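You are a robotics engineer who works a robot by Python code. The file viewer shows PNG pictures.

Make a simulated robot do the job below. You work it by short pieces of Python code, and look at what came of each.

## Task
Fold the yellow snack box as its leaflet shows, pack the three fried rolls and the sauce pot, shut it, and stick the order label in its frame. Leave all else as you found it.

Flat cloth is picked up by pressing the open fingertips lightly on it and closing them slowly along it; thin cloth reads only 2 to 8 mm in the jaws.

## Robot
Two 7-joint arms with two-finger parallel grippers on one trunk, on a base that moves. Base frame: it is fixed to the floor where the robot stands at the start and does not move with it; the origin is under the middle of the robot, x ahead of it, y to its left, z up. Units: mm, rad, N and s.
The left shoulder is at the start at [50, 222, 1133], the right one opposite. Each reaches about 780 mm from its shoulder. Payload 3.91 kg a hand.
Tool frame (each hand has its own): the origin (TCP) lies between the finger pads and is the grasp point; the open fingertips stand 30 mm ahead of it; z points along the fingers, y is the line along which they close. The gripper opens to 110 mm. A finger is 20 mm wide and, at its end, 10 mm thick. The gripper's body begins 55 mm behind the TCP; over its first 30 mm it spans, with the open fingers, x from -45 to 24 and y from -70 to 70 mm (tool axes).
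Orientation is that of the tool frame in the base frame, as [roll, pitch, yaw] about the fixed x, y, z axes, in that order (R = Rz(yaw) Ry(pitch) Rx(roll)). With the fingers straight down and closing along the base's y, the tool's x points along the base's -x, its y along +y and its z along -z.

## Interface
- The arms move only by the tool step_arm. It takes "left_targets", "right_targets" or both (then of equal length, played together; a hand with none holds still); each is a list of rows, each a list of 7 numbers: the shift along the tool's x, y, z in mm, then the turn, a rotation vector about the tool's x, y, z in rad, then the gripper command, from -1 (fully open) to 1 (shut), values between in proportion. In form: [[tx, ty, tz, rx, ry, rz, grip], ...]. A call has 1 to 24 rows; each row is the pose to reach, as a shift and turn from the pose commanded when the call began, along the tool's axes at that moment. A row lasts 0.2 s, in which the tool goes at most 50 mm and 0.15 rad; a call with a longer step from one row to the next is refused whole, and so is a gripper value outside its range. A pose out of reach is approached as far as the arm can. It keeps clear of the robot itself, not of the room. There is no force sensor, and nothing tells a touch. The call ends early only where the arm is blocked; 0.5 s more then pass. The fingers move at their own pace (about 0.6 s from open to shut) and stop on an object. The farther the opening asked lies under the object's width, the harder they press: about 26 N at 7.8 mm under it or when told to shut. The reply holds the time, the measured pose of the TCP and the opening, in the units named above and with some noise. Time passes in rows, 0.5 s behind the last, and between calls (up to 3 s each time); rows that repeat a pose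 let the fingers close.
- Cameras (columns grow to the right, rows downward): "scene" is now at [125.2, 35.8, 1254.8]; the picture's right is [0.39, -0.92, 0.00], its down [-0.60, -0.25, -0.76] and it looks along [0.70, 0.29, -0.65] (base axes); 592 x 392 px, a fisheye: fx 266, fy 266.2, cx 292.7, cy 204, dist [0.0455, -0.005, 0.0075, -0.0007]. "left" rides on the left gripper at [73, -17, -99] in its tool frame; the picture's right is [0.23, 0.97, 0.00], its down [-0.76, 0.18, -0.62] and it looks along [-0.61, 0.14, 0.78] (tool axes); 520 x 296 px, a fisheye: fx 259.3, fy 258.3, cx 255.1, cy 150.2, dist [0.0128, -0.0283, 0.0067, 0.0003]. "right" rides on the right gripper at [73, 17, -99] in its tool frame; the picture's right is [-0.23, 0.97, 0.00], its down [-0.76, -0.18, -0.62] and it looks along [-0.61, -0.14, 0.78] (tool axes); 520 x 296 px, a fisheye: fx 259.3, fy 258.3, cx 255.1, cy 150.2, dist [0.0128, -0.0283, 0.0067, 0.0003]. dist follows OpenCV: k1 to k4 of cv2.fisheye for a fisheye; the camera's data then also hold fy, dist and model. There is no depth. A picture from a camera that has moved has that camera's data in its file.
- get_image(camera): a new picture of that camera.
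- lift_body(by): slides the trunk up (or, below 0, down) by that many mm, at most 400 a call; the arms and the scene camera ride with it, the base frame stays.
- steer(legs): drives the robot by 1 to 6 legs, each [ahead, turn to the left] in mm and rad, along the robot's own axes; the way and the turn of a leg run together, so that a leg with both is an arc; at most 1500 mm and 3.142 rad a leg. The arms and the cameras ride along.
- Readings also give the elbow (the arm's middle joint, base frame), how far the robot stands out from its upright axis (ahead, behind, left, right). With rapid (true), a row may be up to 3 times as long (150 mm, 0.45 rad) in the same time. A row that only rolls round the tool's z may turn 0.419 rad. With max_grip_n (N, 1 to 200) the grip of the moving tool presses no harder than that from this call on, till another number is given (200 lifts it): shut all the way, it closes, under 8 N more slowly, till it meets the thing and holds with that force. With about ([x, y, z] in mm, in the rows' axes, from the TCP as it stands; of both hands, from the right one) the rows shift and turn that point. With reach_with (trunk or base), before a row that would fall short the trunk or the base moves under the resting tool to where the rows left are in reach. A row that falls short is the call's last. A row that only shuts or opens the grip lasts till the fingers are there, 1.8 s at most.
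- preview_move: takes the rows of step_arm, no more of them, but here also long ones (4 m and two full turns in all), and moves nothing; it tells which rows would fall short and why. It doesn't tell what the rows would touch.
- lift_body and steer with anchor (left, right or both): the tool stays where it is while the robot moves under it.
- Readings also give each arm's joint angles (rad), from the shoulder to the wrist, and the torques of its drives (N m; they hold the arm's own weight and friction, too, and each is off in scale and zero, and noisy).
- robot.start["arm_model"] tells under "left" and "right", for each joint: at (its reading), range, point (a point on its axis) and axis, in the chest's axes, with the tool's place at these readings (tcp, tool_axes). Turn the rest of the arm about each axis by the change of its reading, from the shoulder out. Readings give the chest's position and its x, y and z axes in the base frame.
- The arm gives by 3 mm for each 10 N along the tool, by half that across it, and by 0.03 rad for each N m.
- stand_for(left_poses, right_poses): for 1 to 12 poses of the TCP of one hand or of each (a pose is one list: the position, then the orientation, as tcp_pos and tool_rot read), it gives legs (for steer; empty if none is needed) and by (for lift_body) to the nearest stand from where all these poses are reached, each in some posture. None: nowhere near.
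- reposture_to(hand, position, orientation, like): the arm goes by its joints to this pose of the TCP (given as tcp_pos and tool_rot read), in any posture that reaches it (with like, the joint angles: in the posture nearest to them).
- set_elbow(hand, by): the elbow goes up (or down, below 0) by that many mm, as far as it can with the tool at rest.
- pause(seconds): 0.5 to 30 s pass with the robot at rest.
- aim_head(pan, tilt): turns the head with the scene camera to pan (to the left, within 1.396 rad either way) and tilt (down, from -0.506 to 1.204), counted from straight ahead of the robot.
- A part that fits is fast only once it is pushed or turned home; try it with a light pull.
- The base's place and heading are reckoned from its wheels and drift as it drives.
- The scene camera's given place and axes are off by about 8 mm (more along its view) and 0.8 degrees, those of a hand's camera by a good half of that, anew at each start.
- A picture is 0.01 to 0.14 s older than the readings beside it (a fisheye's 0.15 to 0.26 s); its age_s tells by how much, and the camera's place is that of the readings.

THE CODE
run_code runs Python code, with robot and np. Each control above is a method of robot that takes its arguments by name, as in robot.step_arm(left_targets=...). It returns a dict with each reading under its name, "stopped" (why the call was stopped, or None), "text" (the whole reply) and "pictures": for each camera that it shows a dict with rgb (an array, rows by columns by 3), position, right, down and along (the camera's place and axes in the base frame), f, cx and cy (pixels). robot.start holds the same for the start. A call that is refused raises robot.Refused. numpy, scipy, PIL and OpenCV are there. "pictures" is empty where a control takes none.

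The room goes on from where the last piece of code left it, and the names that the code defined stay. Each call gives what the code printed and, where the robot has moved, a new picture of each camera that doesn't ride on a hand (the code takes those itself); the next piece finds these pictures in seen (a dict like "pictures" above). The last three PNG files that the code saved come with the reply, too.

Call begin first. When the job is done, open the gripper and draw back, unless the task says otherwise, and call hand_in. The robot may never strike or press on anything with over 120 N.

Request:
begin()

```text
The code runs in /workdir/runs/start0.
time: 0.0
left_tcp_pos: [282.0, 288.9, 1166.4]
left_tool_rot: [3.14, 0.002, -3.141]
left_finger_gap: 110.0
left_joint angles: [0.099, 2.196, 0.452, 2.093, -0.756, 1.662, -2.463]
left_joint torques: [3.99, 6.46, 3.99, -3.56, -0.05, 0.05, -0.02]
left_elbow: [49.8, 457.6, 1316.1]
right_tcp_pos: [403.0, -28.7, 1128.0]
right_tool_rot: [3.141, 0.001, 3.141]
right_finger_gap: 110.0
right_joint angles: [1.813, 0.279, -1.258, 1.569, -1.321, 1.943, -1.768]
right_joint torques: [12.28, -0.7, 5.46, -1.43, -0.01, 0.02, 0.0]
right_elbow: [332.2, -283.9, 1209.8]
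trunk travel left (down, up): [-375.0, 107.0]
robot x, y, heading: [0.8, 0.9, 0.005]
stands out: [448.0, 293.0, 533.0, 351.0]
chest position: [-0.6, -0.2, 1132.6]
chest axes: [[1.0, 0.0, 0.0], [0.0, 1.0, 0.0], [0.0, 0.0, 1.0]]
head pan, tilt: [0.398, 0.712]
at 0 s; pictures: scene
```

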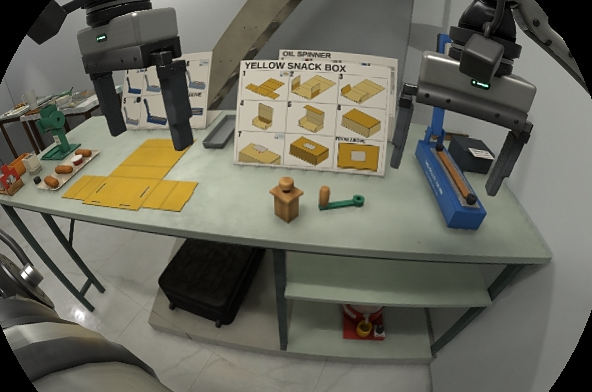

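```python
import pprint
print({k:(v if k not in('pictures','text') else None) for k,v in robot.start.items()})
from PIL import Image
import cv2
def save(p,name,scale=2):
    im=Image.fromarray(p['rgb'])
    im=im.resize((im.width*scale,im.height*scale),Image.LANCZOS)
    im.save(name)
for c in ['scene','left','right']:
    r=robot.get_image(camera=c)
    p=r['pictures'][c]
    print(c,{k:v for k,v in p.items() if k!='rgb'})
    save(p,c+'.png')
```

```text
{'stopped': None, 'text': None, 'time': 0.0, 'left_tcp_pos': [282.0, 288.9, 1166.4], 'left_tool_rot': [3.14, 0.002, -3.141], 'left_finger_gap': 110.0, 'left_joint angles': [0.099, 2.196, 0.452, 2.093, -0.756, 1.662, -2.463], 'left_joint torques': [3.99, 6.46, 3.99, -3.56, -0.05, 0.05, -0.02], 'left_elbow': [49.8, 457.6, 1316.1], 'right_tcp_pos': [403.0, -28.7, 1128.0], 'right_tool_rot': [3.141, 0.001, 3.141], 'right_finger_gap': 110.0, 'right_joint angles': [1.813, 0.279, -1.258, 1.569, -1.321, 1.943, -1.768], 'right_joint torques': [12.28, -0.7, 5.46, -1.43, -0.01, 0.02, 0.0], 'right_elbow': [332.2, -283.9, 1209.8], 'trunk travel left (down, up)': [-375.0, 107.0], 'robot x, y, heading': [0.8, 0.9, 0.005], 'stands out': [448.0, 293.0, 533.0, 351.0], 'chest position': [-0.6, -0.2, 1132.6], 'chest axes': [[1.0, 0.0, 0.0], [0.0, 1.0, 0.0], [0.0, 0.0, 1.0]], 'head pan, tilt': [0.398, 0.712], 'pictures': None, 'arm_model': {'left': {'at': [0.09983, 2.1958, 0.45134, 2.093, -0.75608, 1.66208, -2.46214], 'range': [[-1.15192, 2.96706], [-0.40143, 2.56563], [-2.56563, 2.56563], [0.03491, 2.51327], [-2.86234, 2.86234], [-2.00713, 2.00713], [-3.00197, 3.00197]], 'point': [[50.0, 157.8, 0.0], [50.0, 222.2, 0.0], [44.8, 294.6, 52.0], [49.9, 458.5, 182.1], [128.8, 412.3, 205.1], [280.5, 289.8, 223.2], [280.6, 289.8, 168.2]], 'axis':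 [[0.0, -1.0, 0.0], [0.995, 0.0, 0.0996], [0.0583, -0.8109, -0.5823], [0.5066, 0.5266, -0.6827], [-0.7746, 0.6257, -0.0922], [0.6283, 0.7779, 0.0006], [-0.0013, 0.0002, 1.0]], 'slides': [False, False, False, False, False, False, False], 'tcp': [280.8, 289.7, 33.2], 'tool_axes': [[-1.0, 0.0, -0.0013], [0.0, 1.0, -0.0002], [0.0013, -0.0002, -1.0]]}, 'right': {'at': [1.8127, 0.27908, -1.25768, 1.56888, -1.32174, 1.94185, -1.76732], 'range': [[-1.15192, 2.96706], [-0.40143, 2.56563], [-2.56563, 2.56563], [0.03491, 2.51327], [-2.86234, 2.86234], [-2.00713, 2.00713], [-3.00197, 3.00197]], 'point': [[50.0, -157.8, 0.0], [50.0, -222.2, 0.0], [133.3, -246.8, 20.6], [331.4, -285.9, 75.8], [366.8, -207.2, 113.8], [402.6, -28.2, 184.7], [402.5, -28.2, 129.7]], 'axis': [[0.0, -1.0, 0.0], [0.2396, 0.0, -0.9709], [0.9333, -0.2754, 0.2303], [-0.3103, -0.2962, 0.9033], [0.1824, 0.914, 0.3623], [-0.9807, 0.1956, 0.0002], [-0.0002, -0.0002, -1.0]], 'slides': [False, False, False, False, False, False, False], 'tcp': [402.5, -28.2, -5.3], 'tool_axes': [[-1.0, 0.0003, 0.0002], [0.0003, 1.0, -0.0002], [-0.0002, -0.0002, -1.0]]}}}
scene {'position': array([ 125.2,   35.8, 1254.8]), 'right': array([ 0.3879, -0.9217,  0.    ]), 'down': array([-0.6018, -0.2533, -0.7574]), 'along': array([ 0.6981,  0.2938, -0.6529]), 'f': 266.0, 'cx': 292.7, 'cy': 204.0, 'fy': 266.2, 'dist': array([ 0.0455, -0.005 ,  0.0075, -0.0007]), 'model': 'fisheye', 'age_s': 0.185}
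left {'position': array([ 206.6,  272.6, 1265.4]), 'right': array([-0.2273,  0.9738, -0.0029]), 'down': array([0.7598, 0.1792, 0.6249]), 'along': array([ 0.6091,  0.1399, -0.7807]), 'f': 259.3, 'cx': 255.1, 'cy': 150.2, 'fy': 258.3, 'dist': array([ 0.0128, -0.0283,  0.0067,  0.0003]), 'model': 'fisheye', 'age_s': 0.231}
right {'position': array([ 328.6,  -12.4, 1225.4]), 'right': array([ 2.278e-01,  9.737e-01, -2.000e-04]), 'down': array([ 0.7621, -0.1782,  0.6225]), 'along': array([ 0.6061, -0.1419, -0.7827]), 'f': 259.3, 'cx': 255.1, 'cy': 150.2, 'fy': 258.3, 'dist': array([ 0.0128, -0.0283,  0.0067,  0.0003]), 'model': 'fisheye', 'age_s': 0.192}
at 0 s; pictures: scene.png, left.png, right.png
```

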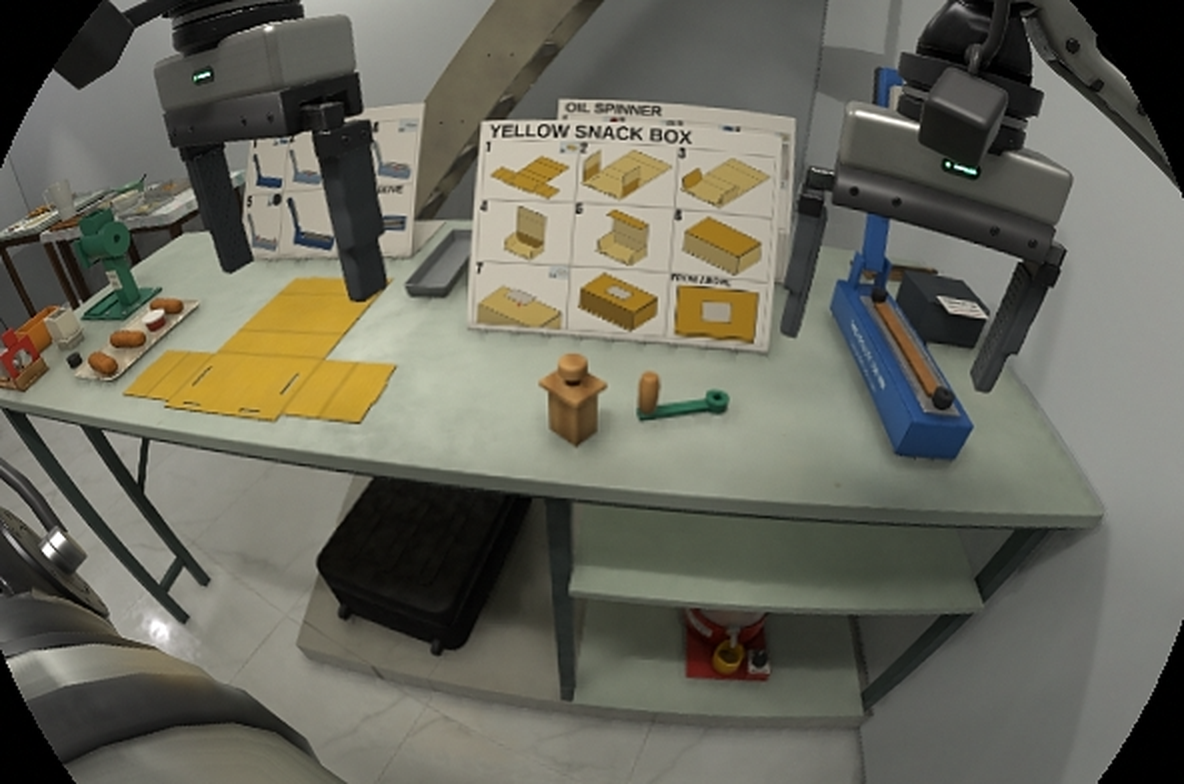

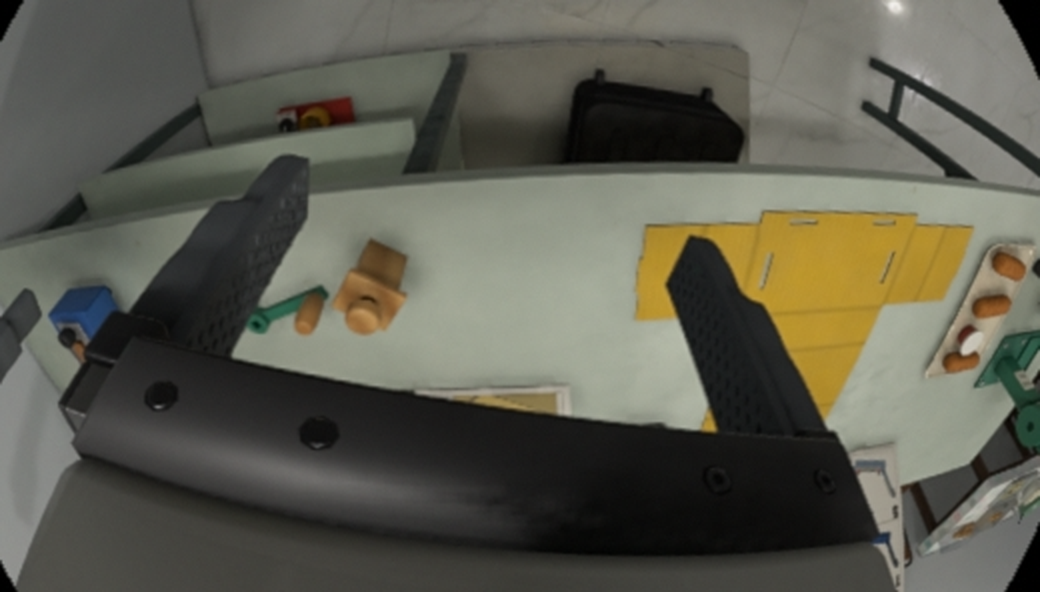

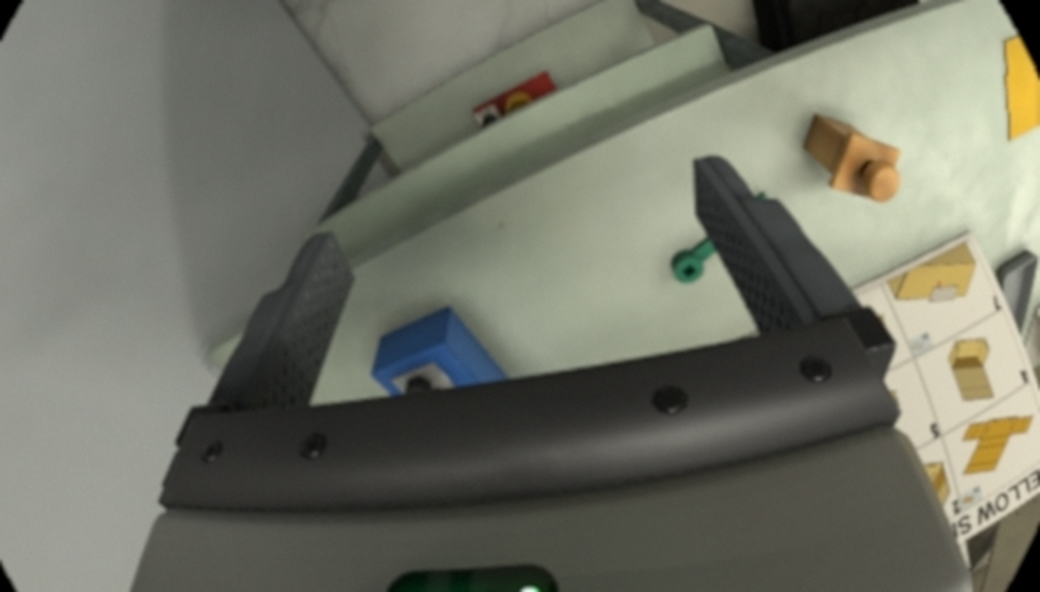

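```python
from scipy.spatial.transform import Rotation as Rot
import pickle, time
def K_of(p): return np.array([[p['f'],0,p['cx']],[0,p['fy'],p['cy']],[0,0,1.]])
def Rc_of(p): return np.stack([p['right'],p['down'],p['along']],1)
def ray(p,u,v):
    x=(u-p['cx'])/p['f']; y=(v-p['cy'])/p['fy']
    td=np.hypot(x,y); t=td; k=p['dist']
    for i in range(20):
        f=t*(1+k[0]*t**2+k[1]*t**4+k[2]*t**6+k[3]*t**8)-td
        df=1+3*k[0]*t**2+5*k[1]*t**4+7*k[2]*t**6+9*k[3]*t**8
        t-=f/df
    s=np.sin(t)/max(td,1e-9)
    d=Rc_of(p)@np.array([x*s,y*s,np.cos(t)])
    return d/np.linalg.norm(d)
def proj(p,P):
    P=np.asarray(P,float)
    c=(P-p['position'])@Rc_of(p)
    r=np.hypot(c[...,0],c[...,1]); t=np.arctan2(r,c[...,2]); k=p['dist']
    td=t*(1+k[0]*t**2+k[1]*t**4+k[2]*t**6+k[3]*t**8)
    s=td/np.maximum(r,1e-9)
    return np.stack([p['cx']+p['f']*c[...,0]*s,p['cy']+p['fy']*c[...,1]*s],-1)
def onz(p,u,v,z):
    d=ray(p,u,v); return p['position']+d*(z-p['position'][2])/d[2]
def tri(obs):
    A=np.zeros((3,3));b=np.zeros(3)
    for p,u,v in obs:
        d=ray(p,u,v);M=np.eye(3)-np.outer(d,d);A+=M;b+=M@p['position']
    X=np.linalg.solve(A,b)
    return X,[float(np.linalg.norm(np.cross(X-p['position'],ray(p,u,v)))) for p,u,v in obs]
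def pic(c):
    return robot.get_image(camera=c)['pictures'][c]
def view(p,name,center,fov=60,size=(900,700),up=(0,0,1),interp=cv2.INTER_CUBIC):
    # perspective re-render looking at 3D point
    f=np.asarray(center,float)-p['position'];f/=np.linalg.norm(f)
    r=np.cross(f,up);r/=np.linalg.norm(r);d=np.cross(f,r)
    W,H=size;F=W/2/np.tan(np.radians(fov/2))
    uu,vv=np.meshgrid(np.arange(W)-W/2,np.arange(H)-H/2)
    D=f*F+uu[...,None]*r+vv[...,None]*d
    m=proj(p,p['position']+D).astype(np.float32)
    im=cv2.remap(p['rgb'],m[...,0],m[...,1],interp)
    if name: Image.fromarray(im).save(name)
    return im
np.set_printoptions(precision=1,suppress=True)
S0=pic('scene');L0=pic('left');R0=pic('right')
print('knob',tri([(S0,573/2,366/2),(L0,362/2,318/2),(R0,880/2,182/2)]))
print('blank near right corner',tri([(S0,361/2,421/2),(L0,646/2,226/2)]))
print('blank far right corner',tri([(S0,397/2,365/2),(L0,636/2,319/2),(R0,1010/2,139/2)]))
print('blank near left corner',tri([(S0,124/2,395/2),(L0,973/2,228/2)]))
print('leaflet bottom left',tri([(S0,469/2,327/2),(L0,569/2,386/2),(R0,971/2,233/2)]))
view(S0,'v.png',S0['position']+ray(S0,310,115)*500,fov=45,size=(1200,900))
```

```text
knob (array([502.8, 211.6, 947. ]), [4.1191644844826, 2.339445880152875, 2.478427762314167])
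blank near right corner (array([415.3, 444.3, 861.5]), [7.512944163274109, 7.5129441632742315])
blank far right corner (array([523.1, 476.9, 859.4]), [8.031038115463518, 6.058477999687908, 2.1794989198157713])
blank near left corner (array([284. , 817.6, 889.7]), [8.488398241999441, 8.48839824199941])
leaflet bottom left (array([637.2, 437.8, 860.1]), [8.579663843913385, 5.513607514274912, 3.261958889111718])
at 0 s; pictures: v.png
```

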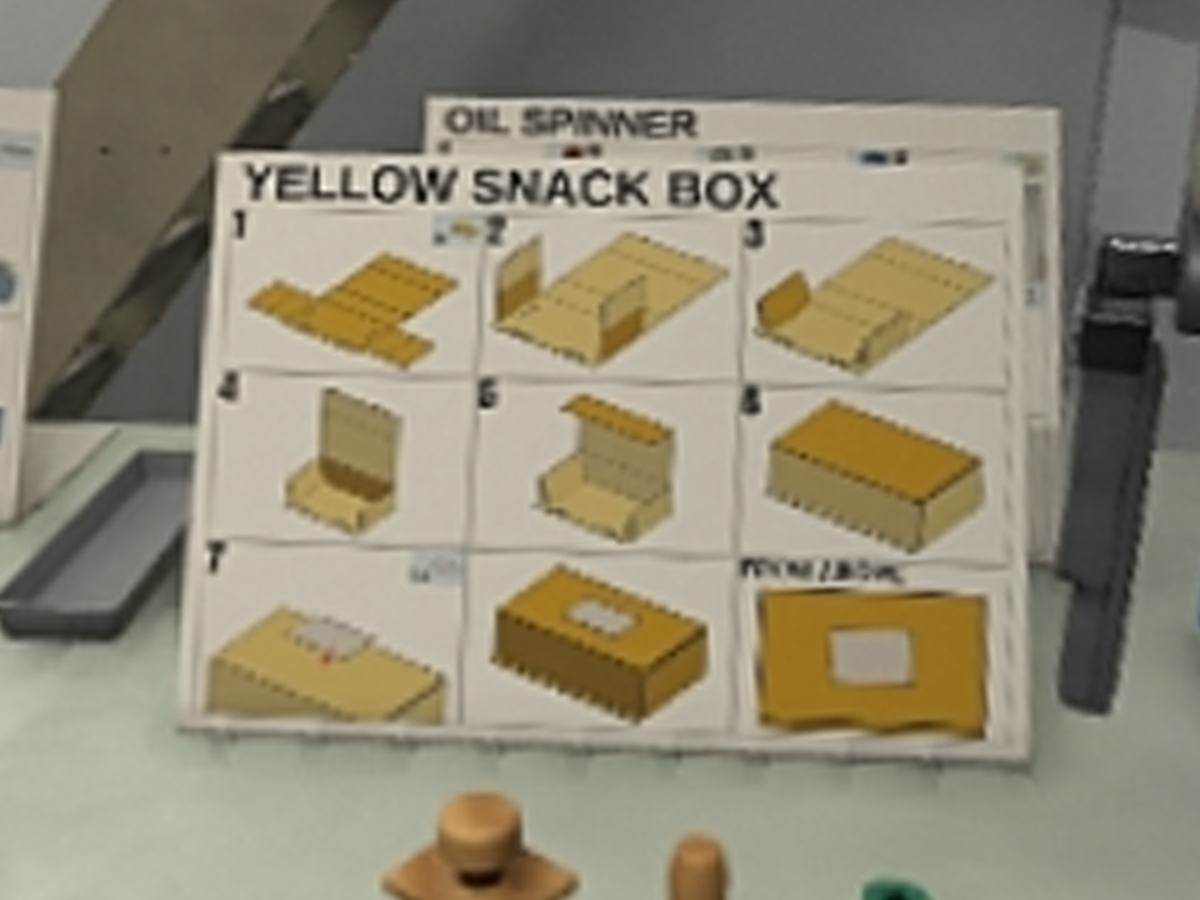

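```python
for n,(u,v) in dict(leafBL=(469,327),leafBR=(770,351),edgeR=(1101,513),edgeM=(560,487),edgeL=(100,418),bl1=(124,395),bl2=(361,421),bl3=(397,365),bl4=(296,279),bl5=(386,281)).items():
    print(n,onz(S0,u/2,v/2,860))
r=robot.aim_head(pan=1.1,tilt=0.6); S1=pic('scene'); save(S1,'a.png')
r=robot.aim_head(pan=-0.8,tilt=0.6); S2=pic('scene'); save(S2,'b.png')
r=robot.aim_head(pan=1.39,tilt=1.0); S3=pic('scene'); save(S3,'c.png')
print(r['text'])
```

```text
leafBL [645.1 433.4 860. ]
leafBR [753.6  28.5 860. ]
edgeR [ 610.3 -438.5  860. ]
edgeM [429.  190.5 860. ]
edgeL [250.2 861.5 860. ]
bl1 [303.4 871.1 860. ]
bl2 [424.7 445.2 860. ]
bl3 [531.1 474.3 860. ]
bl4 [676.1 847.9 860. ]
bl5 [721.1 655.9 860. ]
time: 6.2
left_tcp_pos: [282.0, 288.9, 1166.4]
left_tool_rot: [3.14, 0.002, -3.141]
left_finger_gap: 110.0
left_joint angles: [0.099, 2.196, 0.452, 2.093, -0.756, 1.662, -2.463]
left_joint torques: [4.12, 6.27, 3.83, -3.44, -0.06, 0.03, -0.03]
left_elbow: [49.8, 457.6, 1316.1]
right_tcp_pos: [403.0, -28.8, 1128.0]
right_tool_rot: [3.141, 0.001, 3.141]
right_finger_gap: 110.0
right_joint angles: [1.813, 0.279, -1.258, 1.569, -1.321, 1.943, -1.768]
right_joint torques: [11.64, -0.52, 5.45, -1.61, 0.0, 0.02, -0.01]
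right_elbow: [332.2, -283.9, 1209.8]
trunk travel left (down, up): [-375.0, 107.0]
robot x, y, heading: [0.8, 0.9, 0.005]
stands out: [448.0, 293.0, 533.0, 351.0]
chest position: [-0.6, -0.2, 1132.6]
chest axes: [[1.0, 0.0, 0.0], [0.0, 1.0, 0.0], [0.0, 0.0, 1.0]]
head pan, tilt: [1.388, 0.998]
at 6 s; pictures: scene, a.png, b.png, c.png
```

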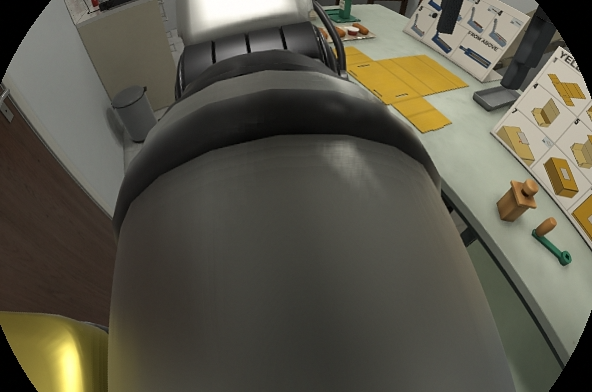

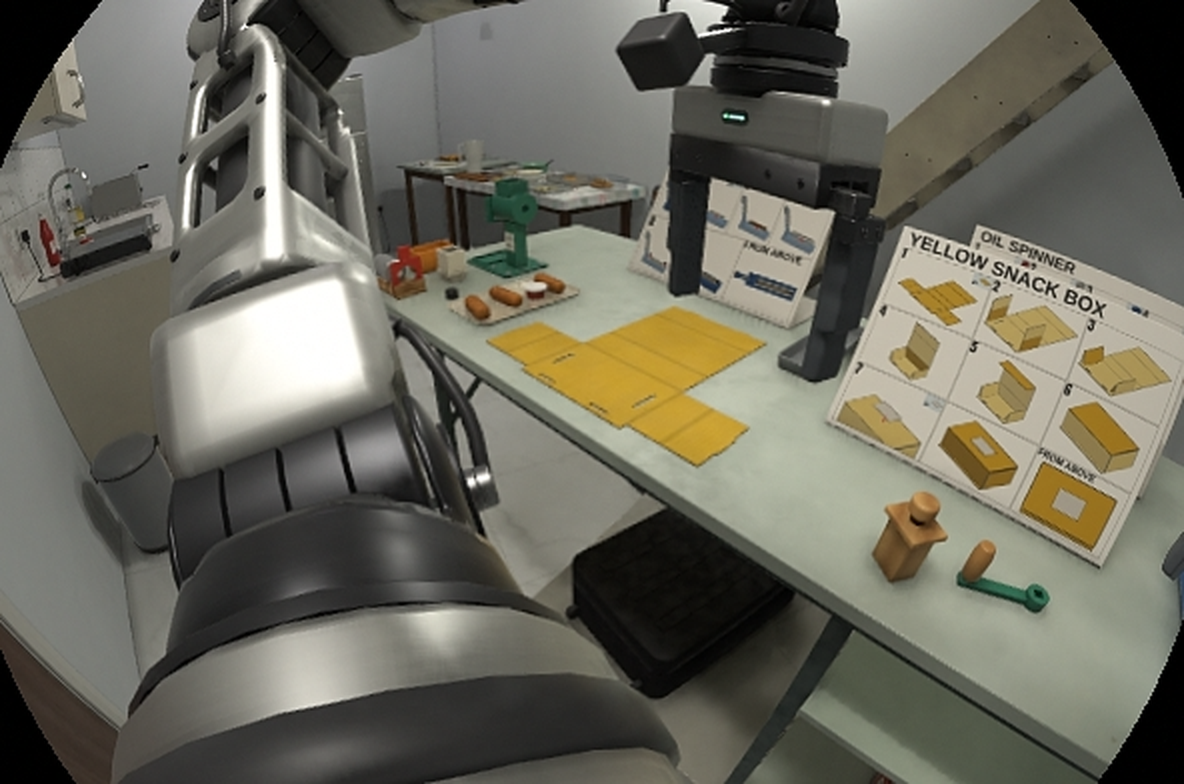

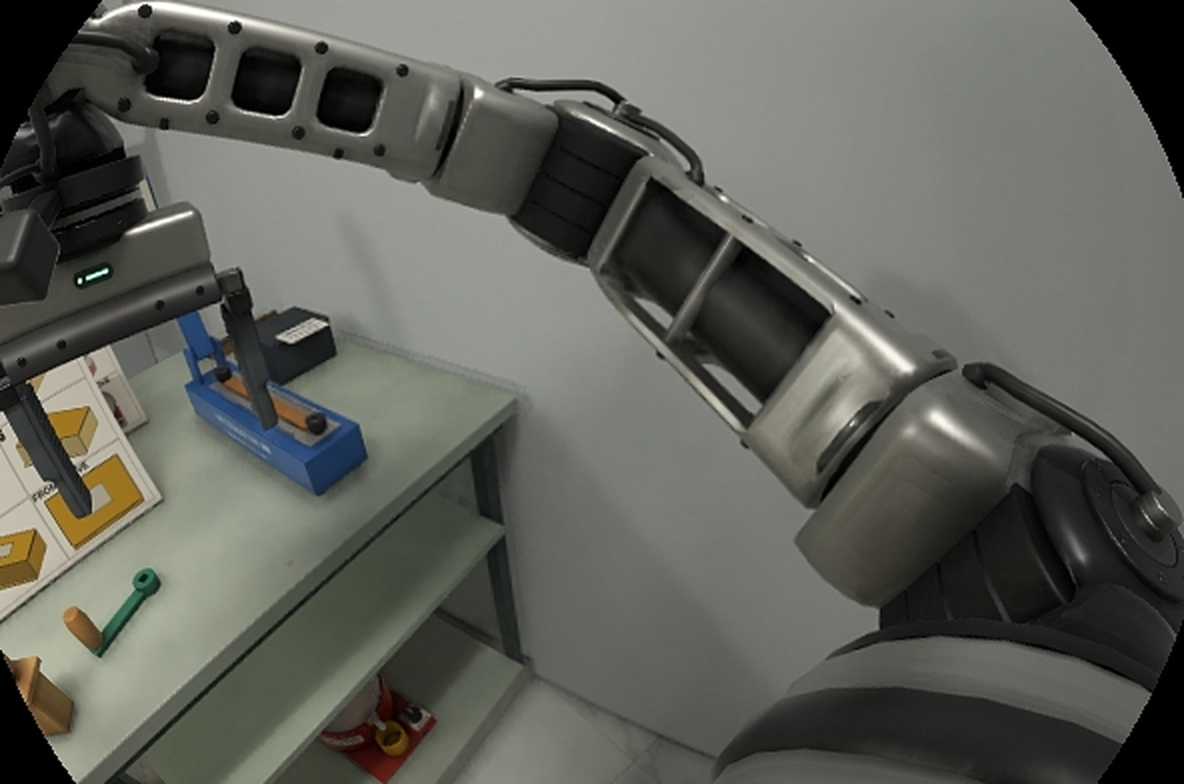

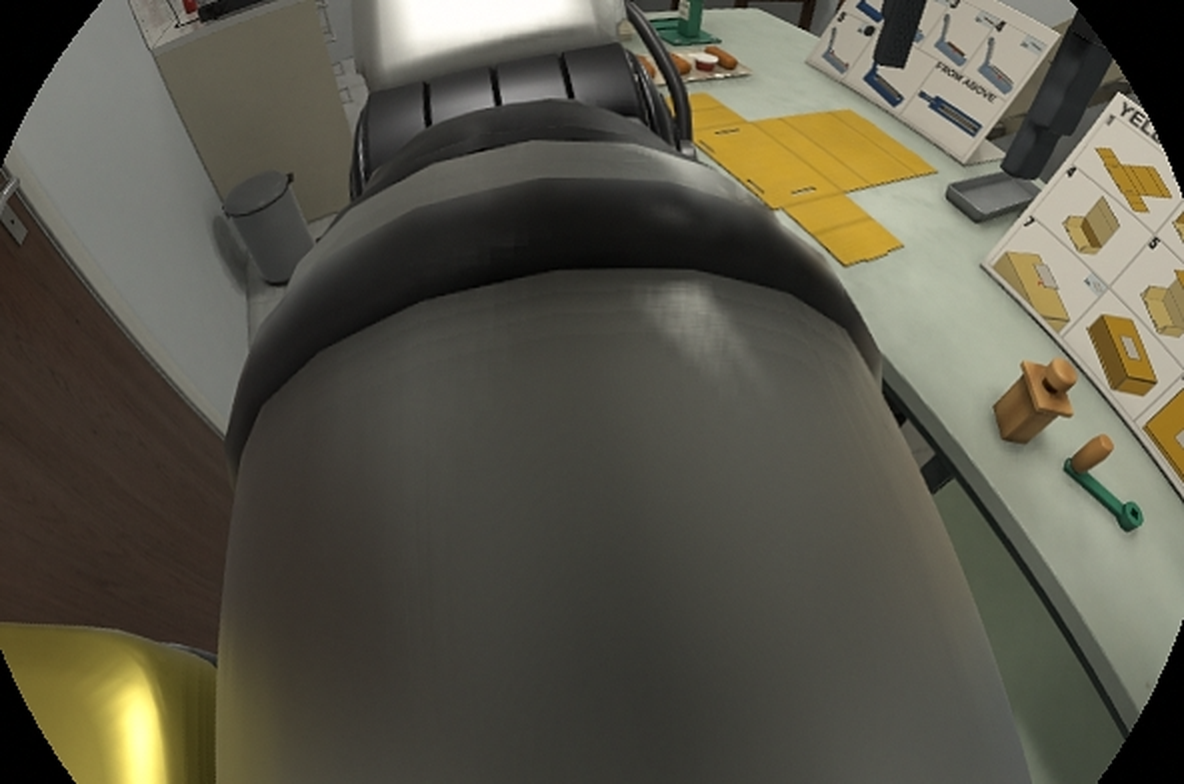

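```python
print('1',tri([(S0,489/2,148/2),(R0,955/2,505/2)]))
print('7',tri([(S0,479/2,268/2),(R0,996/2,304/2)]))
CMD={};GRIP={'left':-1.,'right':-1.}
LAST={}
def rpy2R(r): return Rot.from_euler('xyz',r).as_matrix()
def R2rpy(R): return list(Rot.from_matrix(R).as_euler('xyz'))
def upd(r):
    global LAST
    if 'left_tcp_pos' in r: LAST=r
    return r
def meas(h): return np.array(LAST[h+'_tcp_pos'],float),rpy2R(LAST[h+'_tool_rot'])
def sync(h=None):
    for k in ([h] if h else ['left','right']): CMD[k]=meas(k)
def gap2g(gap): return float(np.clip(1-2*gap/110,-1,1))
def interp_path(h,wps,v=40,w=0.12):
    # wps: list of (pos or None, R or None, grip or None); returns absolute rows
    p,R=CMD[h];g=GRIP[h];out=[]
    for wp in wps:
        p2=p if wp[0] is None else np.array(wp[0],float);R2=R if wp[1] is None else wp[1]
        g2=g if len(wp)<3 or wp[2] is None else wp[2]
        rv=Rot.from_matrix(R.T@R2).as_rotvec()
        n=max(1,int(np.ceil(np.linalg.norm(p2-p)/v-1e-6)),int(np.ceil(np.linalg.norm(rv)/w-1e-6)))
        for i in range(1,n+1):
            out.append((p+(p2-p)*i/n,R@Rot.from_rotvec(rv*i/n).as_matrix(),g2))
        p,R,g=p2,R2,g2
    return out
def relrows(h,rows):
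    p0,R0_=CMD[h]
    return [list(map(float,list(R0_.T@(p-p0))+list(Rot.from_matrix(R0_.T@R).as_rotvec())+[g])) for p,R,g in rows]
def play(paths,quiet=False,**kw):
    n=max(len(v) for v in paths.values())
    for h in paths: paths[h]=paths[h]+[paths[h][-1]]*(n-len(paths[h]))
    for i in range(0,n,24):
        a={h+'_targets':relrows(h,paths[h][i:i+24]) for h in paths}
        r=upd(robot.step_arm(**a,**kw))
        bad=r['stopped'] is not None
        for h in paths:
            p,R,g=paths[h][min(i+24,n)-1];CMD[h]=(p,R);GRIP[h]=g
            m=meas(h)
            if np.linalg.norm(m[0]-p)>15: bad=True
        if bad:
            print('!!! STOP/SHORT',r['stopped']);print(r['text'])
            for h in paths: sync(h)
            raise RuntimeError('stopped')
    if not quiet:
        for h in paths:
            m=meas(h);e=Rot.from_matrix(m[1]@CMD[h][1].T).as_rotvec()
            print(h,'at',m[0],'err',m[0]-CMD[h][0],'rerr(mrad)',e*1000,'gap',r[h+'_finger_gap'],'t',r['time'])
    return r
def go(h,pos=None,R=None,g=None,v=40,w=0.12,**kw): return play({h:interp_path(h,[(pos,R,g)],v,w)},**kw)
def path(h,wps,v=40,w=0.12,**kw): return play({h:interp_path(h,wps,v,w)},**kw)
def prev(h,wps):
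    p,R=CMD[h];rows=[]
    for wp in wps:
        p=p if wp[0] is None else np.array(wp[0],float);R=R if wp[1] is None else wp[1]
        rows.append((p,R,GRIP[h]))
    r=robot.preview_move(**{h+'_targets':relrows(h,rows)});print(r['text']);return r
def Rz(a): return Rot.from_rotvec([0,0,a]).as_matrix()
def Ry(a): return Rot.from_rotvec([0,a,0]).as_matrix()
def Rx(a): return Rot.from_rotvec([a,0,0]).as_matrix()
DOWN=np.diag([-1.,1,-1])
upd(robot.aim_head(pan=0.35,tilt=0.65));sync()
CAMOFF={'left':np.array([73,-17,-99.]),'right':np.array([73,17,-99.])}
Rl=Rz(0.27)@Ry(-0.8)@DOWN
print(Rl)
prev('right',[([560,110,1120],Rl)])
```

```text
1 (array([2031.5, 1257.8,  721. ]), [27.901271791346012, 27.901271791345884])
7 (array([658.3, 413. , 949.5]), [0.17497099661446558, 0.17497099661447962])
[[-0.7 -0.3  0.7]
 [-0.2  1.   0.2]
 [-0.7  0.  -0.7]]
every row is in reach
at 8 s; pictures: scene
```

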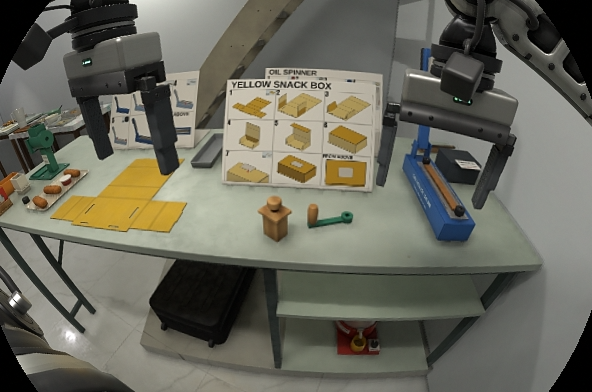

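```python
TH=0.265;N=np.array([np.cos(TH),np.sin(TH),0]);T=np.array([-np.sin(TH),np.cos(TH),0])
def onplane(p,u,v,n,c):
    d=ray(p,u,v);return p['position']+d*(c-n@p['position'])/(n@d)
for uv,b in [((482,121),(469,327)),((781,133),(770,351))]:
    B=onz(S0,b[0]/2,b[1]/2,860);X=onplane(S0,uv[0]/2,uv[1]/2,T,T@B);print(B@N,B@T,X@N,X[2])
```

```text
736.1379795794878 249.28957163212837 880.398151555559 1118.551843809204
734.7676682788704 -169.88884352981242 907.894469308656 1117.389869434639
at 8 s; pictures: none, as the robot has not moved
```

```python
def W(n,t,z): return N*n+T*t+np.array([0,0,z])
def campose(h,cam,R): return np.asarray(cam)-R@CAMOFF[h]
Rl=Rz(TH)@Ry(-0.7)@DOWN
p1=campose('left',W(615,60,1135),Rl)
prev('left',[(p1,Rl)])
path('left',[([450,280,1166],Rl),(p1,Rl)])
A=pic('left');save(A,'a.png')
def rect(p,name,o,ex,ey,w,h,s=3,interp=cv2.INTER_CUBIC):
    uu,vv=np.meshgrid(np.arange(int(w*s))/s,np.arange(int(h*s))/s)
    P=o+uu[...,None]*ex+vv[...,None]*ey
    m=proj(p,P).astype(np.float32)
    im=cv2.remap(p['rgb'],m[...,0],m[...,1],interp)
    if name: Image.fromarray(im).save(name)
    return im
LE=np.array(W(736,0,860)-W(890,0,1118));LE/=np.linalg.norm(LE)
rect(A,'b.png',W(890,260,1118),-T,LE,440,310,3)
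```

```text
left hand would fall short: row 1 (row 1: joint 1, 2 at its end (1 is at the shoulder); short by 30.0 mm and 0.052 rad; another posture of the arm reaches the last pose; with reach_with the robot looks for a place from which the rows are in reach)
!!! STOP/SHORT None
time: 11.1
left_tcp_pos: [663.8, 270.4, 1111.5]
left_tool_rot: [3.141, 0.698, -2.877]
left_finger_gap: 110.0
left_joint angles: [-1.164, 2.562, 1.262, 1.164, -1.759, 1.166, -2.241]
left_joint torques: [14.87, 1.09, 5.09, -1.54, -0.6, -0.47, 0.01]
left_elbow: [288.8, 370.6, 1234.2]
left hand out of reach, approached as far as the arm can: row 14 (row 14: joint 1, 2 at its end (1 is at the shoulder); short by 24.0 mm and 0.0 rad)
right_tcp_pos: [402.6, -28.8, 1128.2]
right_tool_rot: [3.141, 0.001, 3.141]
right_finger_gap: 110.0
right_joint angles: [1.81, 0.279, -1.258, 1.573, -1.325, 1.939, -1.766]
right_joint torques: [11.47, 0.23, 5.45, -1.45, -0.01, -0.05, -0.06]
right_elbow: [329.4, -286.5, 1213.8]
left joints allow a turn about the tool's z of: [0.698, -5.236]
trunk travel left (down, up): [-375.0, 107.0]
robot x, y, heading: [0.7, 0.9, 0.005]
stands out: [706.0, 293.0, 439.0, 351.0]
chest position: [0.3, -0.5, 1134.5]
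chest axes: [[1.0, 0.0001, 0.0004], [-0.0001, 1.0, 0.0001], [-0.0004, -0.0001, 1.0]]
head pan, tilt: [0.353, 0.651]
Traceback (most recent call last):
  File "code6", line 7, in <module>
    path('left',[([450,280,1166],Rl),(p1,Rl)])
    ~~~~^^^^^^^^^^^^^^^^^^^^^^^^^^^^^^^^^^^^^^
  File "code4", line 52, in path
    def path(h,wps,v=40,w=0.12,**kw): return play({h:interp_path(h,wps,v,w)},**kw)
                                             ~~~~^^^^^^^^^^^^^^^^^^^^^^^^^^^^^^^^^
  File "code4", line 45, in play
    raise RuntimeError('stopped')
RuntimeError: stopped
at 11 s; pictures: scene
```

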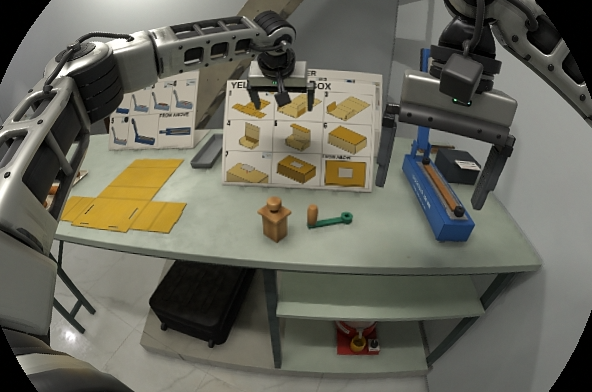

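```python
A=pic('left');save(A,'a.png')
def rect(p,name,o,ex,ey,w,h,s=3,interp=cv2.INTER_CUBIC):
    uu,vv=np.meshgrid(np.arange(int(w*s))/s,np.arange(int(h*s))/s)
    P=o+uu[...,None]*ex+vv[...,None]*ey
    m=proj(p,P).astype(np.float32)
    im=cv2.remap(p['rgb'],m[...,0],m[...,1],interp)
    if name: Image.fromarray(im).save(name)
    return im
LE=np.array(W(736,0,860)-W(890,0,1118));LE/=np.linalg.norm(LE)
rect(A,'b.png',W(890,260,1118),-T,LE,440,310,3)
```

```text
at 11 s; pictures: a.png, b.png
```

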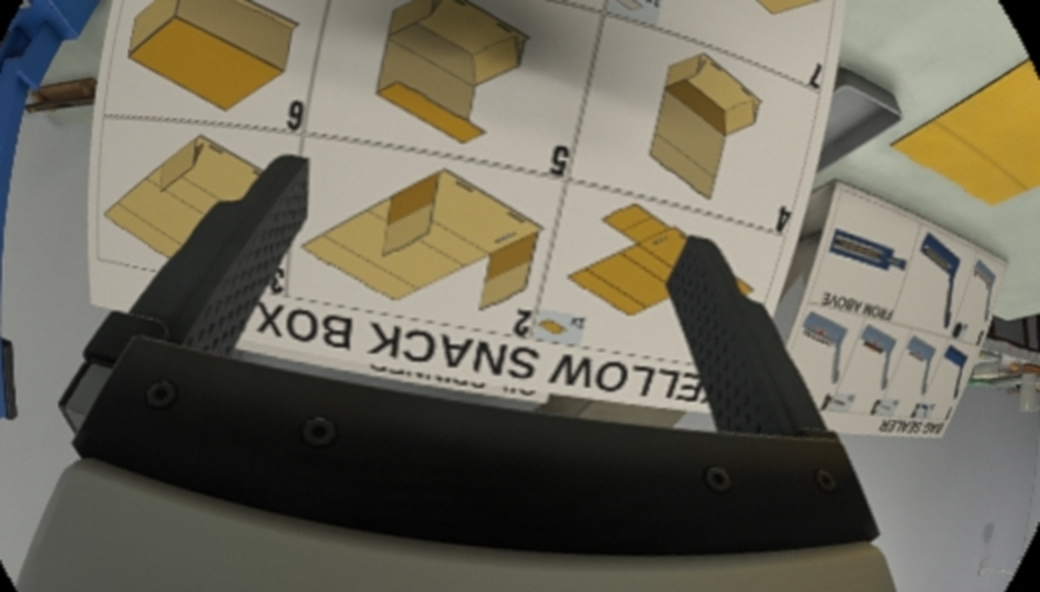

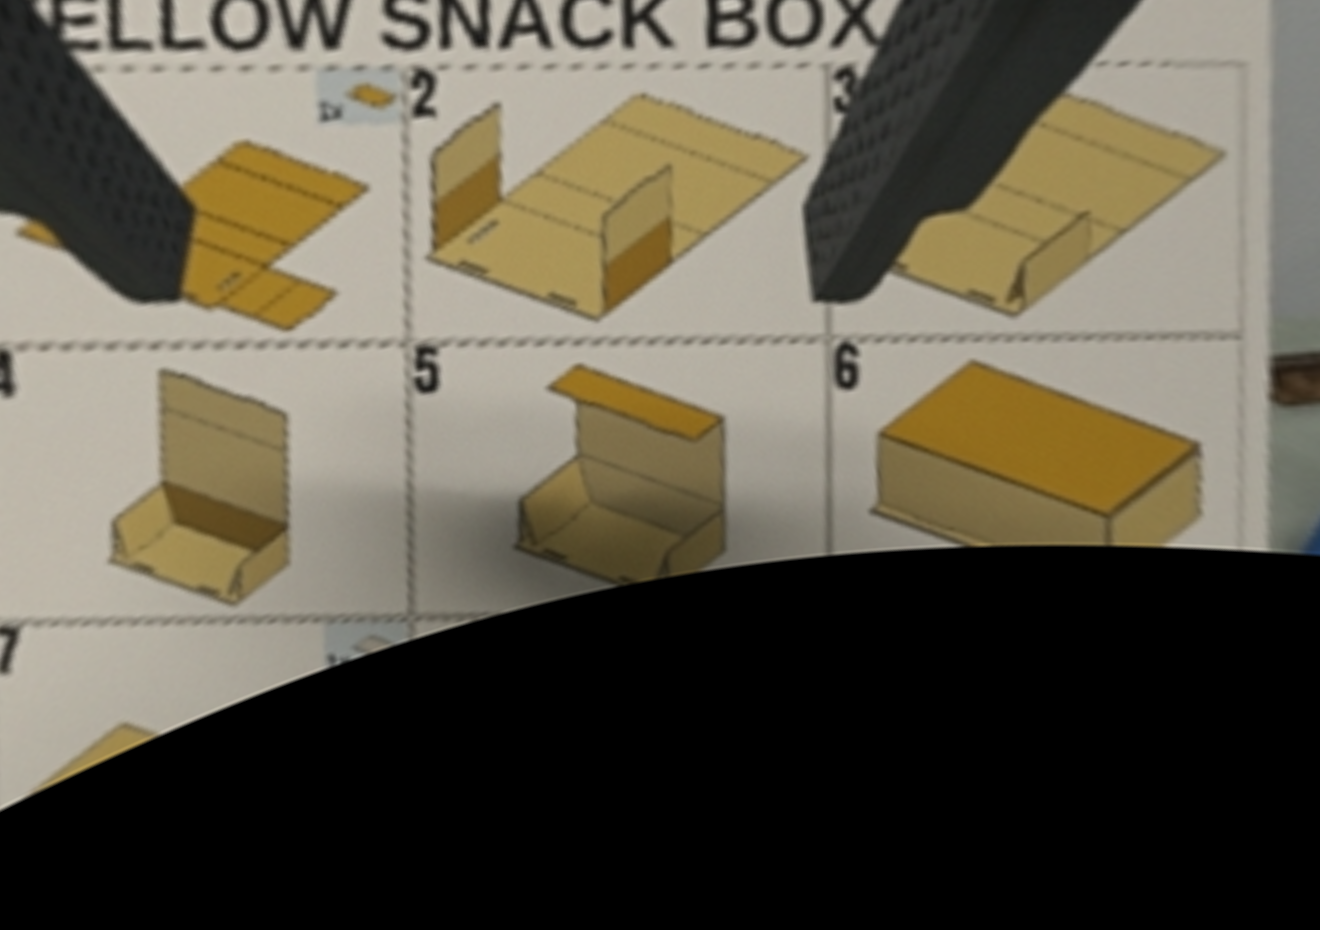

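```python
AM=robot.start['arm_model']
def fk(h,q,allp=False):
    m=AM[h];R=np.eye(3);t=np.zeros(3);pts=[];axs=[]
    for i in range(7):
        a=np.array(m['axis'][i]);a=a/np.linalg.norm(a);p=np.array(m['point'][i])
        pts.append(R@p+t);axs.append(R@a)
        Ri=Rot.from_rotvec(a*(q[i]-m['at'][i])).as_matrix()
        t=t+R@(p-Ri@p);R=R@Ri
    P=R@np.array(m['tcp'])+t;Rt=R@np.array(m['tool_axes']).T
    return (P,Rt,np.array(pts),np.array(axs)) if allp else (P,Rt)
def chest(): return np.array(LAST['chest position']),np.array(LAST['chest axes']).T
for h in ['left','right']:
    P,R=fk(h,LAST[h+'_joint angles']);c,Rc=chest();print(c+Rc@P,meas(h)[0],Rot.from_matrix((Rc@R).T@meas(h)[1]).magnitude())
Rl=Rz(TH)@Ry(-0.45)@DOWN
p1=campose('left',W(600,100,1080),Rl);print(p1,p1@N)
prev('left',[(p1,Rl)])
```

```text
[ 664.2  268.4 1111.3] [ 663.8  270.4 1111.5] 0.0015955889285754021
[ 402.6  -28.1 1128.1] [ 402.6  -28.8 1128.2] 0.002001282732892003
[ 653.4  298.6 1022.6] 708.7942263487571
left hand would fall short: row 1 (row 1: joint 1, 2 at its end (1 is at the shoulder); short by 46.0 mm and 0.122 rad; another posture of the arm reaches the last pose; with reach_with the robot looks for a place from which the rows are in reach)
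at 11 s; pictures: scene
```

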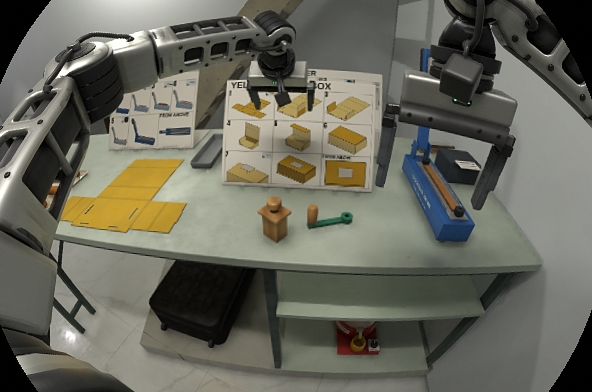

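```python
from scipy.optimize import least_squares
def ik(h,P,R,q0,c=None,Rc=None,wq=0.02,margin=0.05):
    if c is None: c,Rc=chest()
    Pl=Rc.T@(np.asarray(P)-c);Rl_=Rc.T@R
    rg=np.array(AM[h]['range']);lo=rg[:,0]+margin;hi=rg[:,1]-margin
    q0=np.clip(np.array(q0,float),lo+1e-3,hi-1e-3)
    def f(q):
        p,r=fk(h,q);return np.r_[(p-Pl)/100,Rot.from_matrix(r@Rl_.T).as_rotvec()*2,wq*(q-q0)]
    s=least_squares(f,q0,bounds=(lo,hi),max_nfev=60)
    e=f(s.x);p,r,pts,_=fk(h,s.x,True)
    return s.x,np.linalg.norm(e[:3])*100,np.linalg.norm(e[3:6])/2,c+Rc@pts[3]
go('left',[380,330,1190],Rz(0.0)@DOWN)
np.set_printoptions(precision=2,suppress=True)
rng=np.random.default_rng(0)
for i in range(12):
    rg=np.array(AM['left']['range'])
    q,e1,e2,el=ik('left',[380,330,1190],DOWN,rng.uniform(rg[:,0],rg[:,1]))
    if e1<2: print(q,el)
print(LAST['left_joint angles'])
```

```text
left at [ 379.1  328.6 1188.2] err [-0.9 -1.4 -1.8] rerr(mrad) [-1.6 -5.  -4.6] gap 110.0 t 13.1
[ 2.77 -0.34  2.36  1.66 -2.64 -1.45 -0.77] [ 166.72  136.18 1396.  ]
[ 2.76 -0.35  2.34  1.66 -2.63 -1.46 -0.79] [ 169.7   132.97 1393.57]
[-0.64  2.1   1.19  1.66 -1.08  1.96 -2.52] [ 156.26  469.87 1262.6 ]
[-0.16  2.42  0.38  1.66 -0.73  1.6  -2.8 ] [ 104.57  413.81 1356.69]
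[-0.11  2.52  0.25  1.66 -0.63  1.53 -2.88] [  97.93  392.18 1375.1 ]
[ 2.76 -0.35  2.34  1.66 -2.62 -1.47 -0.79] [ 170.01  132.98 1393.44]
[-0.15  2.42  0.37  1.66  2.42 -1.6   0.34] [ 104.28  412.92 1357.52]
[ 2.5   1.04 -1.95  1.66 -1.08  1.96 -2.52] [ 156.29  469.91 1262.49]
[-0.567, 2.114, 1.08, 1.672, -1.049, 1.911, -2.534]
at 13 s; pictures: scene
```

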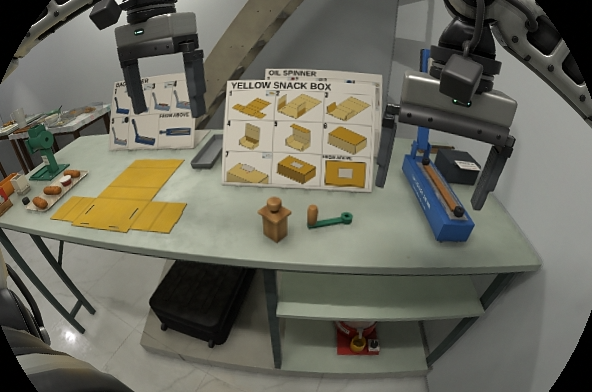

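```python
q,e1,e2,el=ik('left',[380,330,1160],DOWN,[2.2,0.9,-1.6,1.8,-1.1,1.8,-2.5]);print(q,e1,e2,el)
def repo(h,P,R,like=None):
    kw={} if like is None else dict(like=[float(x) for x in like])
    r=upd(robot.reposture_to(hand=h,position=[float(x) for x in P],orientation=[float(x) for x in R2rpy(R)],**kw));sync(h)
    print(r['stopped'],meas(h)[0],r[h+'_joint angles'],r[h+'_elbow'],r['time']);return r
repo('left',[380,330,1160],DOWN,q)
prev('left',[(p1,Rl)])
```

```text
[ 2.33  1.11 -1.8   1.74 -1.16  1.96 -2.47] 0.009476933381236214 4.52783417558797e-05 [ 162.35  480.1  1233.95]
None [ 379.5  329.4 1160.8] [2.375, 1.103, -1.855, 1.735, -1.14, 1.939, -2.484] [159.4, 477.9, 1236.7] 19.1
every row is in reach
at 19 s; pictures: scene
```

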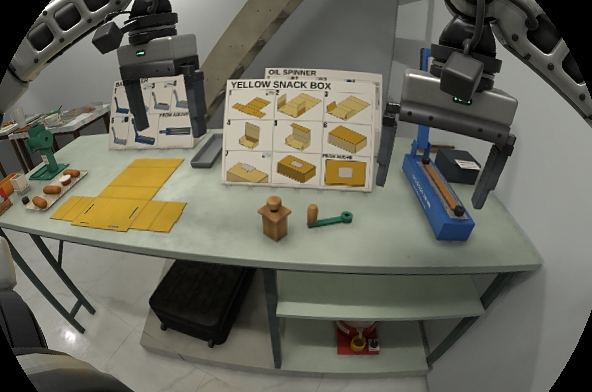

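```python
Rl=Rz(TH)@Ry(-0.5)@DOWN
path('left',[([560,330,1130],Rl),(campose('left',W(620,130,1075),Rl),Rl)])
A=pic('left');rect(A,'a.png',W(890,280,1118),-T,LE,460,330,3)
Rl=Rz(TH-0.2)@Ry(-0.7)@DOWN
wps=[(campose('left',W(640,-20,1120),Rl),Rl)];prev('left',wps);print(wps[0][0])
```

```text
left at [ 665.2  335.  1022. ] err [-2.29  1.54 -1.12] rerr(mrad) [ 4.22  3.2  -2.73] gap 110.0 t 21.4
every row is in reach
[ 741.15  173.05 1091.31]
at 21 s; pictures: scene, a.png
```

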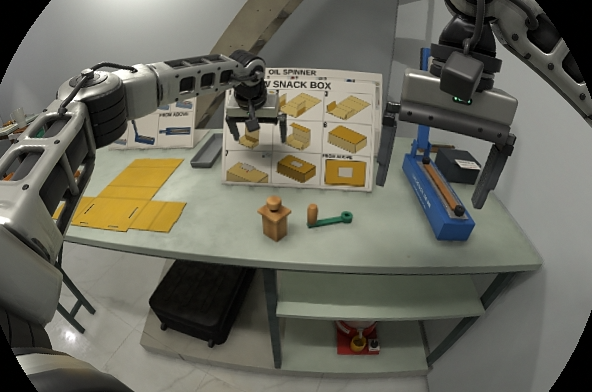

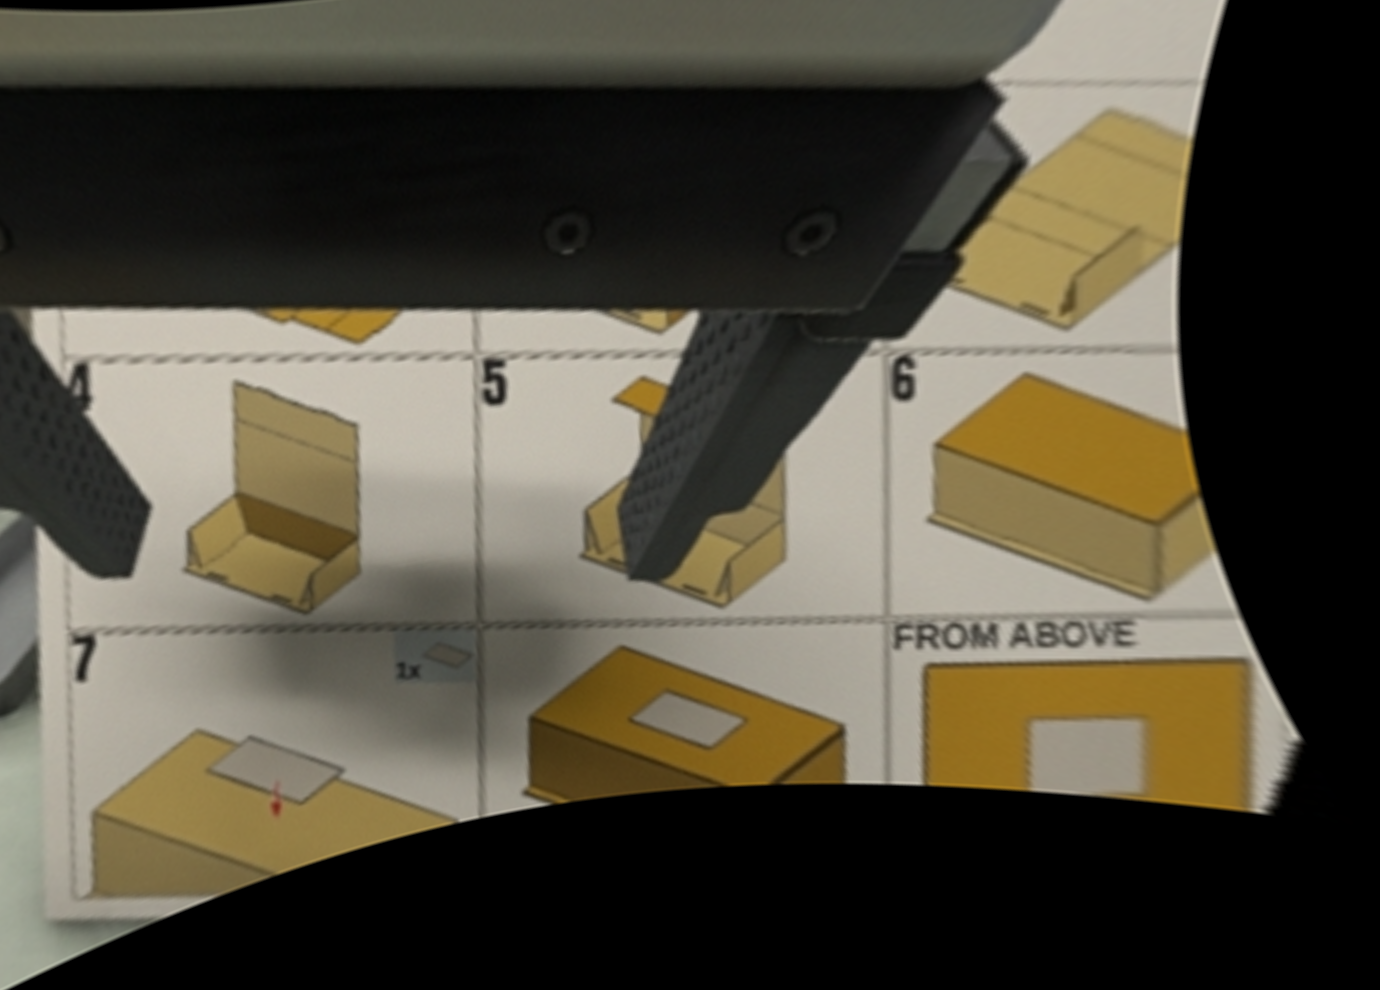

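```python
path('left',[([650,300,1100],None),(campose('left',W(650,-30,1150),Rl),Rl)])
A=pic('left');rect(A,'a.png',W(890,110,1118),-T,LE,300,210,4)
path('left',[([600,250,1160],None),([380,330,1140],Rz(TH)@DOWN)])
for z in [860,900,930]: print(onz(S0,963/2,306/2,z))
print(onz(S0,975/2,349/2,860),onz(S0,893/2,456/2,860),onz(S0,835/2,310/2,860))
view(S2,'b.png',S2['position']+ray(S2,150,170)*500,fov=40,size=(1000,800))
```

```text
!!! STOP/SHORT None
time: 23.7
left_tcp_pos: [736.6, 190.5, 1113.4]
left_tool_rot: [3.138, 0.664, -3.041]
left_finger_gap: 110.0
left_joint angles: [1.806, -0.026, -1.756, 0.101, -1.515, 1.138, -2.896]
left_joint torques: [16.59, 0.18, 0.29, -0.88, -0.24, -0.6, 0.02]
left_elbow: [340.9, 198.5, 1195.5]
left hand out of reach, approached as far as the arm can: row 8 (row 8: the arm is stretched; short by 31.0 mm and 0.052 rad)
right_tcp_pos: [402.9, -28.8, 1128.2]
right_tool_rot: [3.141, 0.001, 3.141]
right_finger_gap: 110.0
right_joint angles: [1.822, 0.279, -1.264, 1.566, -1.314, 1.939, -1.77]
right_joint torques: [11.52, 0.12, 5.62, -1.15, -0.05, -0.03, -0.02]
right_elbow: [330.1, -286.9, 1207.8]
left joints allow a turn about the tool's z of: [0.175, -5.934]
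trunk travel left (down, up): [-375.0, 107.0]
robot x, y, heading: [0.8, 0.9, 0.005]
stands out: [769.0, 293.0, 293.0, 351.0]
chest position: [-0.9, 0.1, 1131.0]
chest axes: [[1.0, 0.0, 0.0], [0.0, 1.0, 0.0], [0.0, 0.0, 1.0]]
head pan, tilt: [0.353, 0.651]
Traceback (most recent call last):
  File "code12", line 2, in <module>
    path('left',[([650,300,1100],None),(campose('left',W(650,-30,1150),Rl),Rl)])
    ~~~~^^^^^^^^^^^^^^^^^^^^^^^^^^^^^^^^^^^^^^^^^^^^^^^^^^^^^^^^^^^^^^^^^^^^^^^^
  File "code4", line 52, in path
    def path(h,wps,v=40,w=0.12,**kw): return play({h:interp_path(h,wps,v,w)},**kw)
                                             ~~~~^^^^^^^^^^^^^^^^^^^^^^^^^^^^^^^^^
  File "code4", line 45, in play
    raise RuntimeError('stopped')
RuntimeError: stopped
at 24 s; pictures: scene
```

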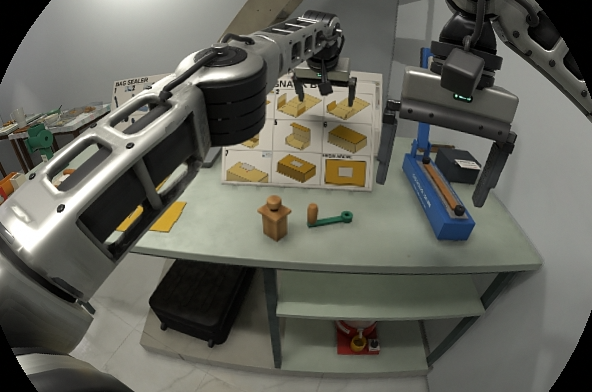

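```python
A=pic('left');rect(A,'a.png',W(890,110,1118),-T,LE,300,210,4)
path('left',[([600,270,1150],None),([380,330,1120],Rz(TH)@DOWN)])
print(LAST['left_joint angles'],LAST['left_elbow'])
for z in [860,900,930]: print(onz(S0,963/2,306/2,z))
print(onz(S0,975/2,349/2,860),onz(S0,893/2,456/2,860),onz(S0,835/2,310/2,860))
view(S2,'b.png',S2['position']+ray(S2,150,170)*500,fov=40,size=(1000,800))
```

```text
left at [ 379.8  328.  1122.2] err [-0.2 -2.   2.2] rerr(mrad) [ 2.59 -3.44  0.6 ] gap 110.0 t 27.0
[2.334, 1.155, -1.901, 1.831, -1.189, 1.854, -2.196] [152.0, 488.5, 1225.0]
[1080.97 -314.91  860.  ]
[ 984.14 -279.38  900.  ]
[ 911.51 -252.73  930.  ]
[ 922.66 -305.56  860.  ] [ 605.74 -139.64  860.  ] [922.35 -60.76 860.  ]
at 27 s; pictures: scene, a.png, b.png
```

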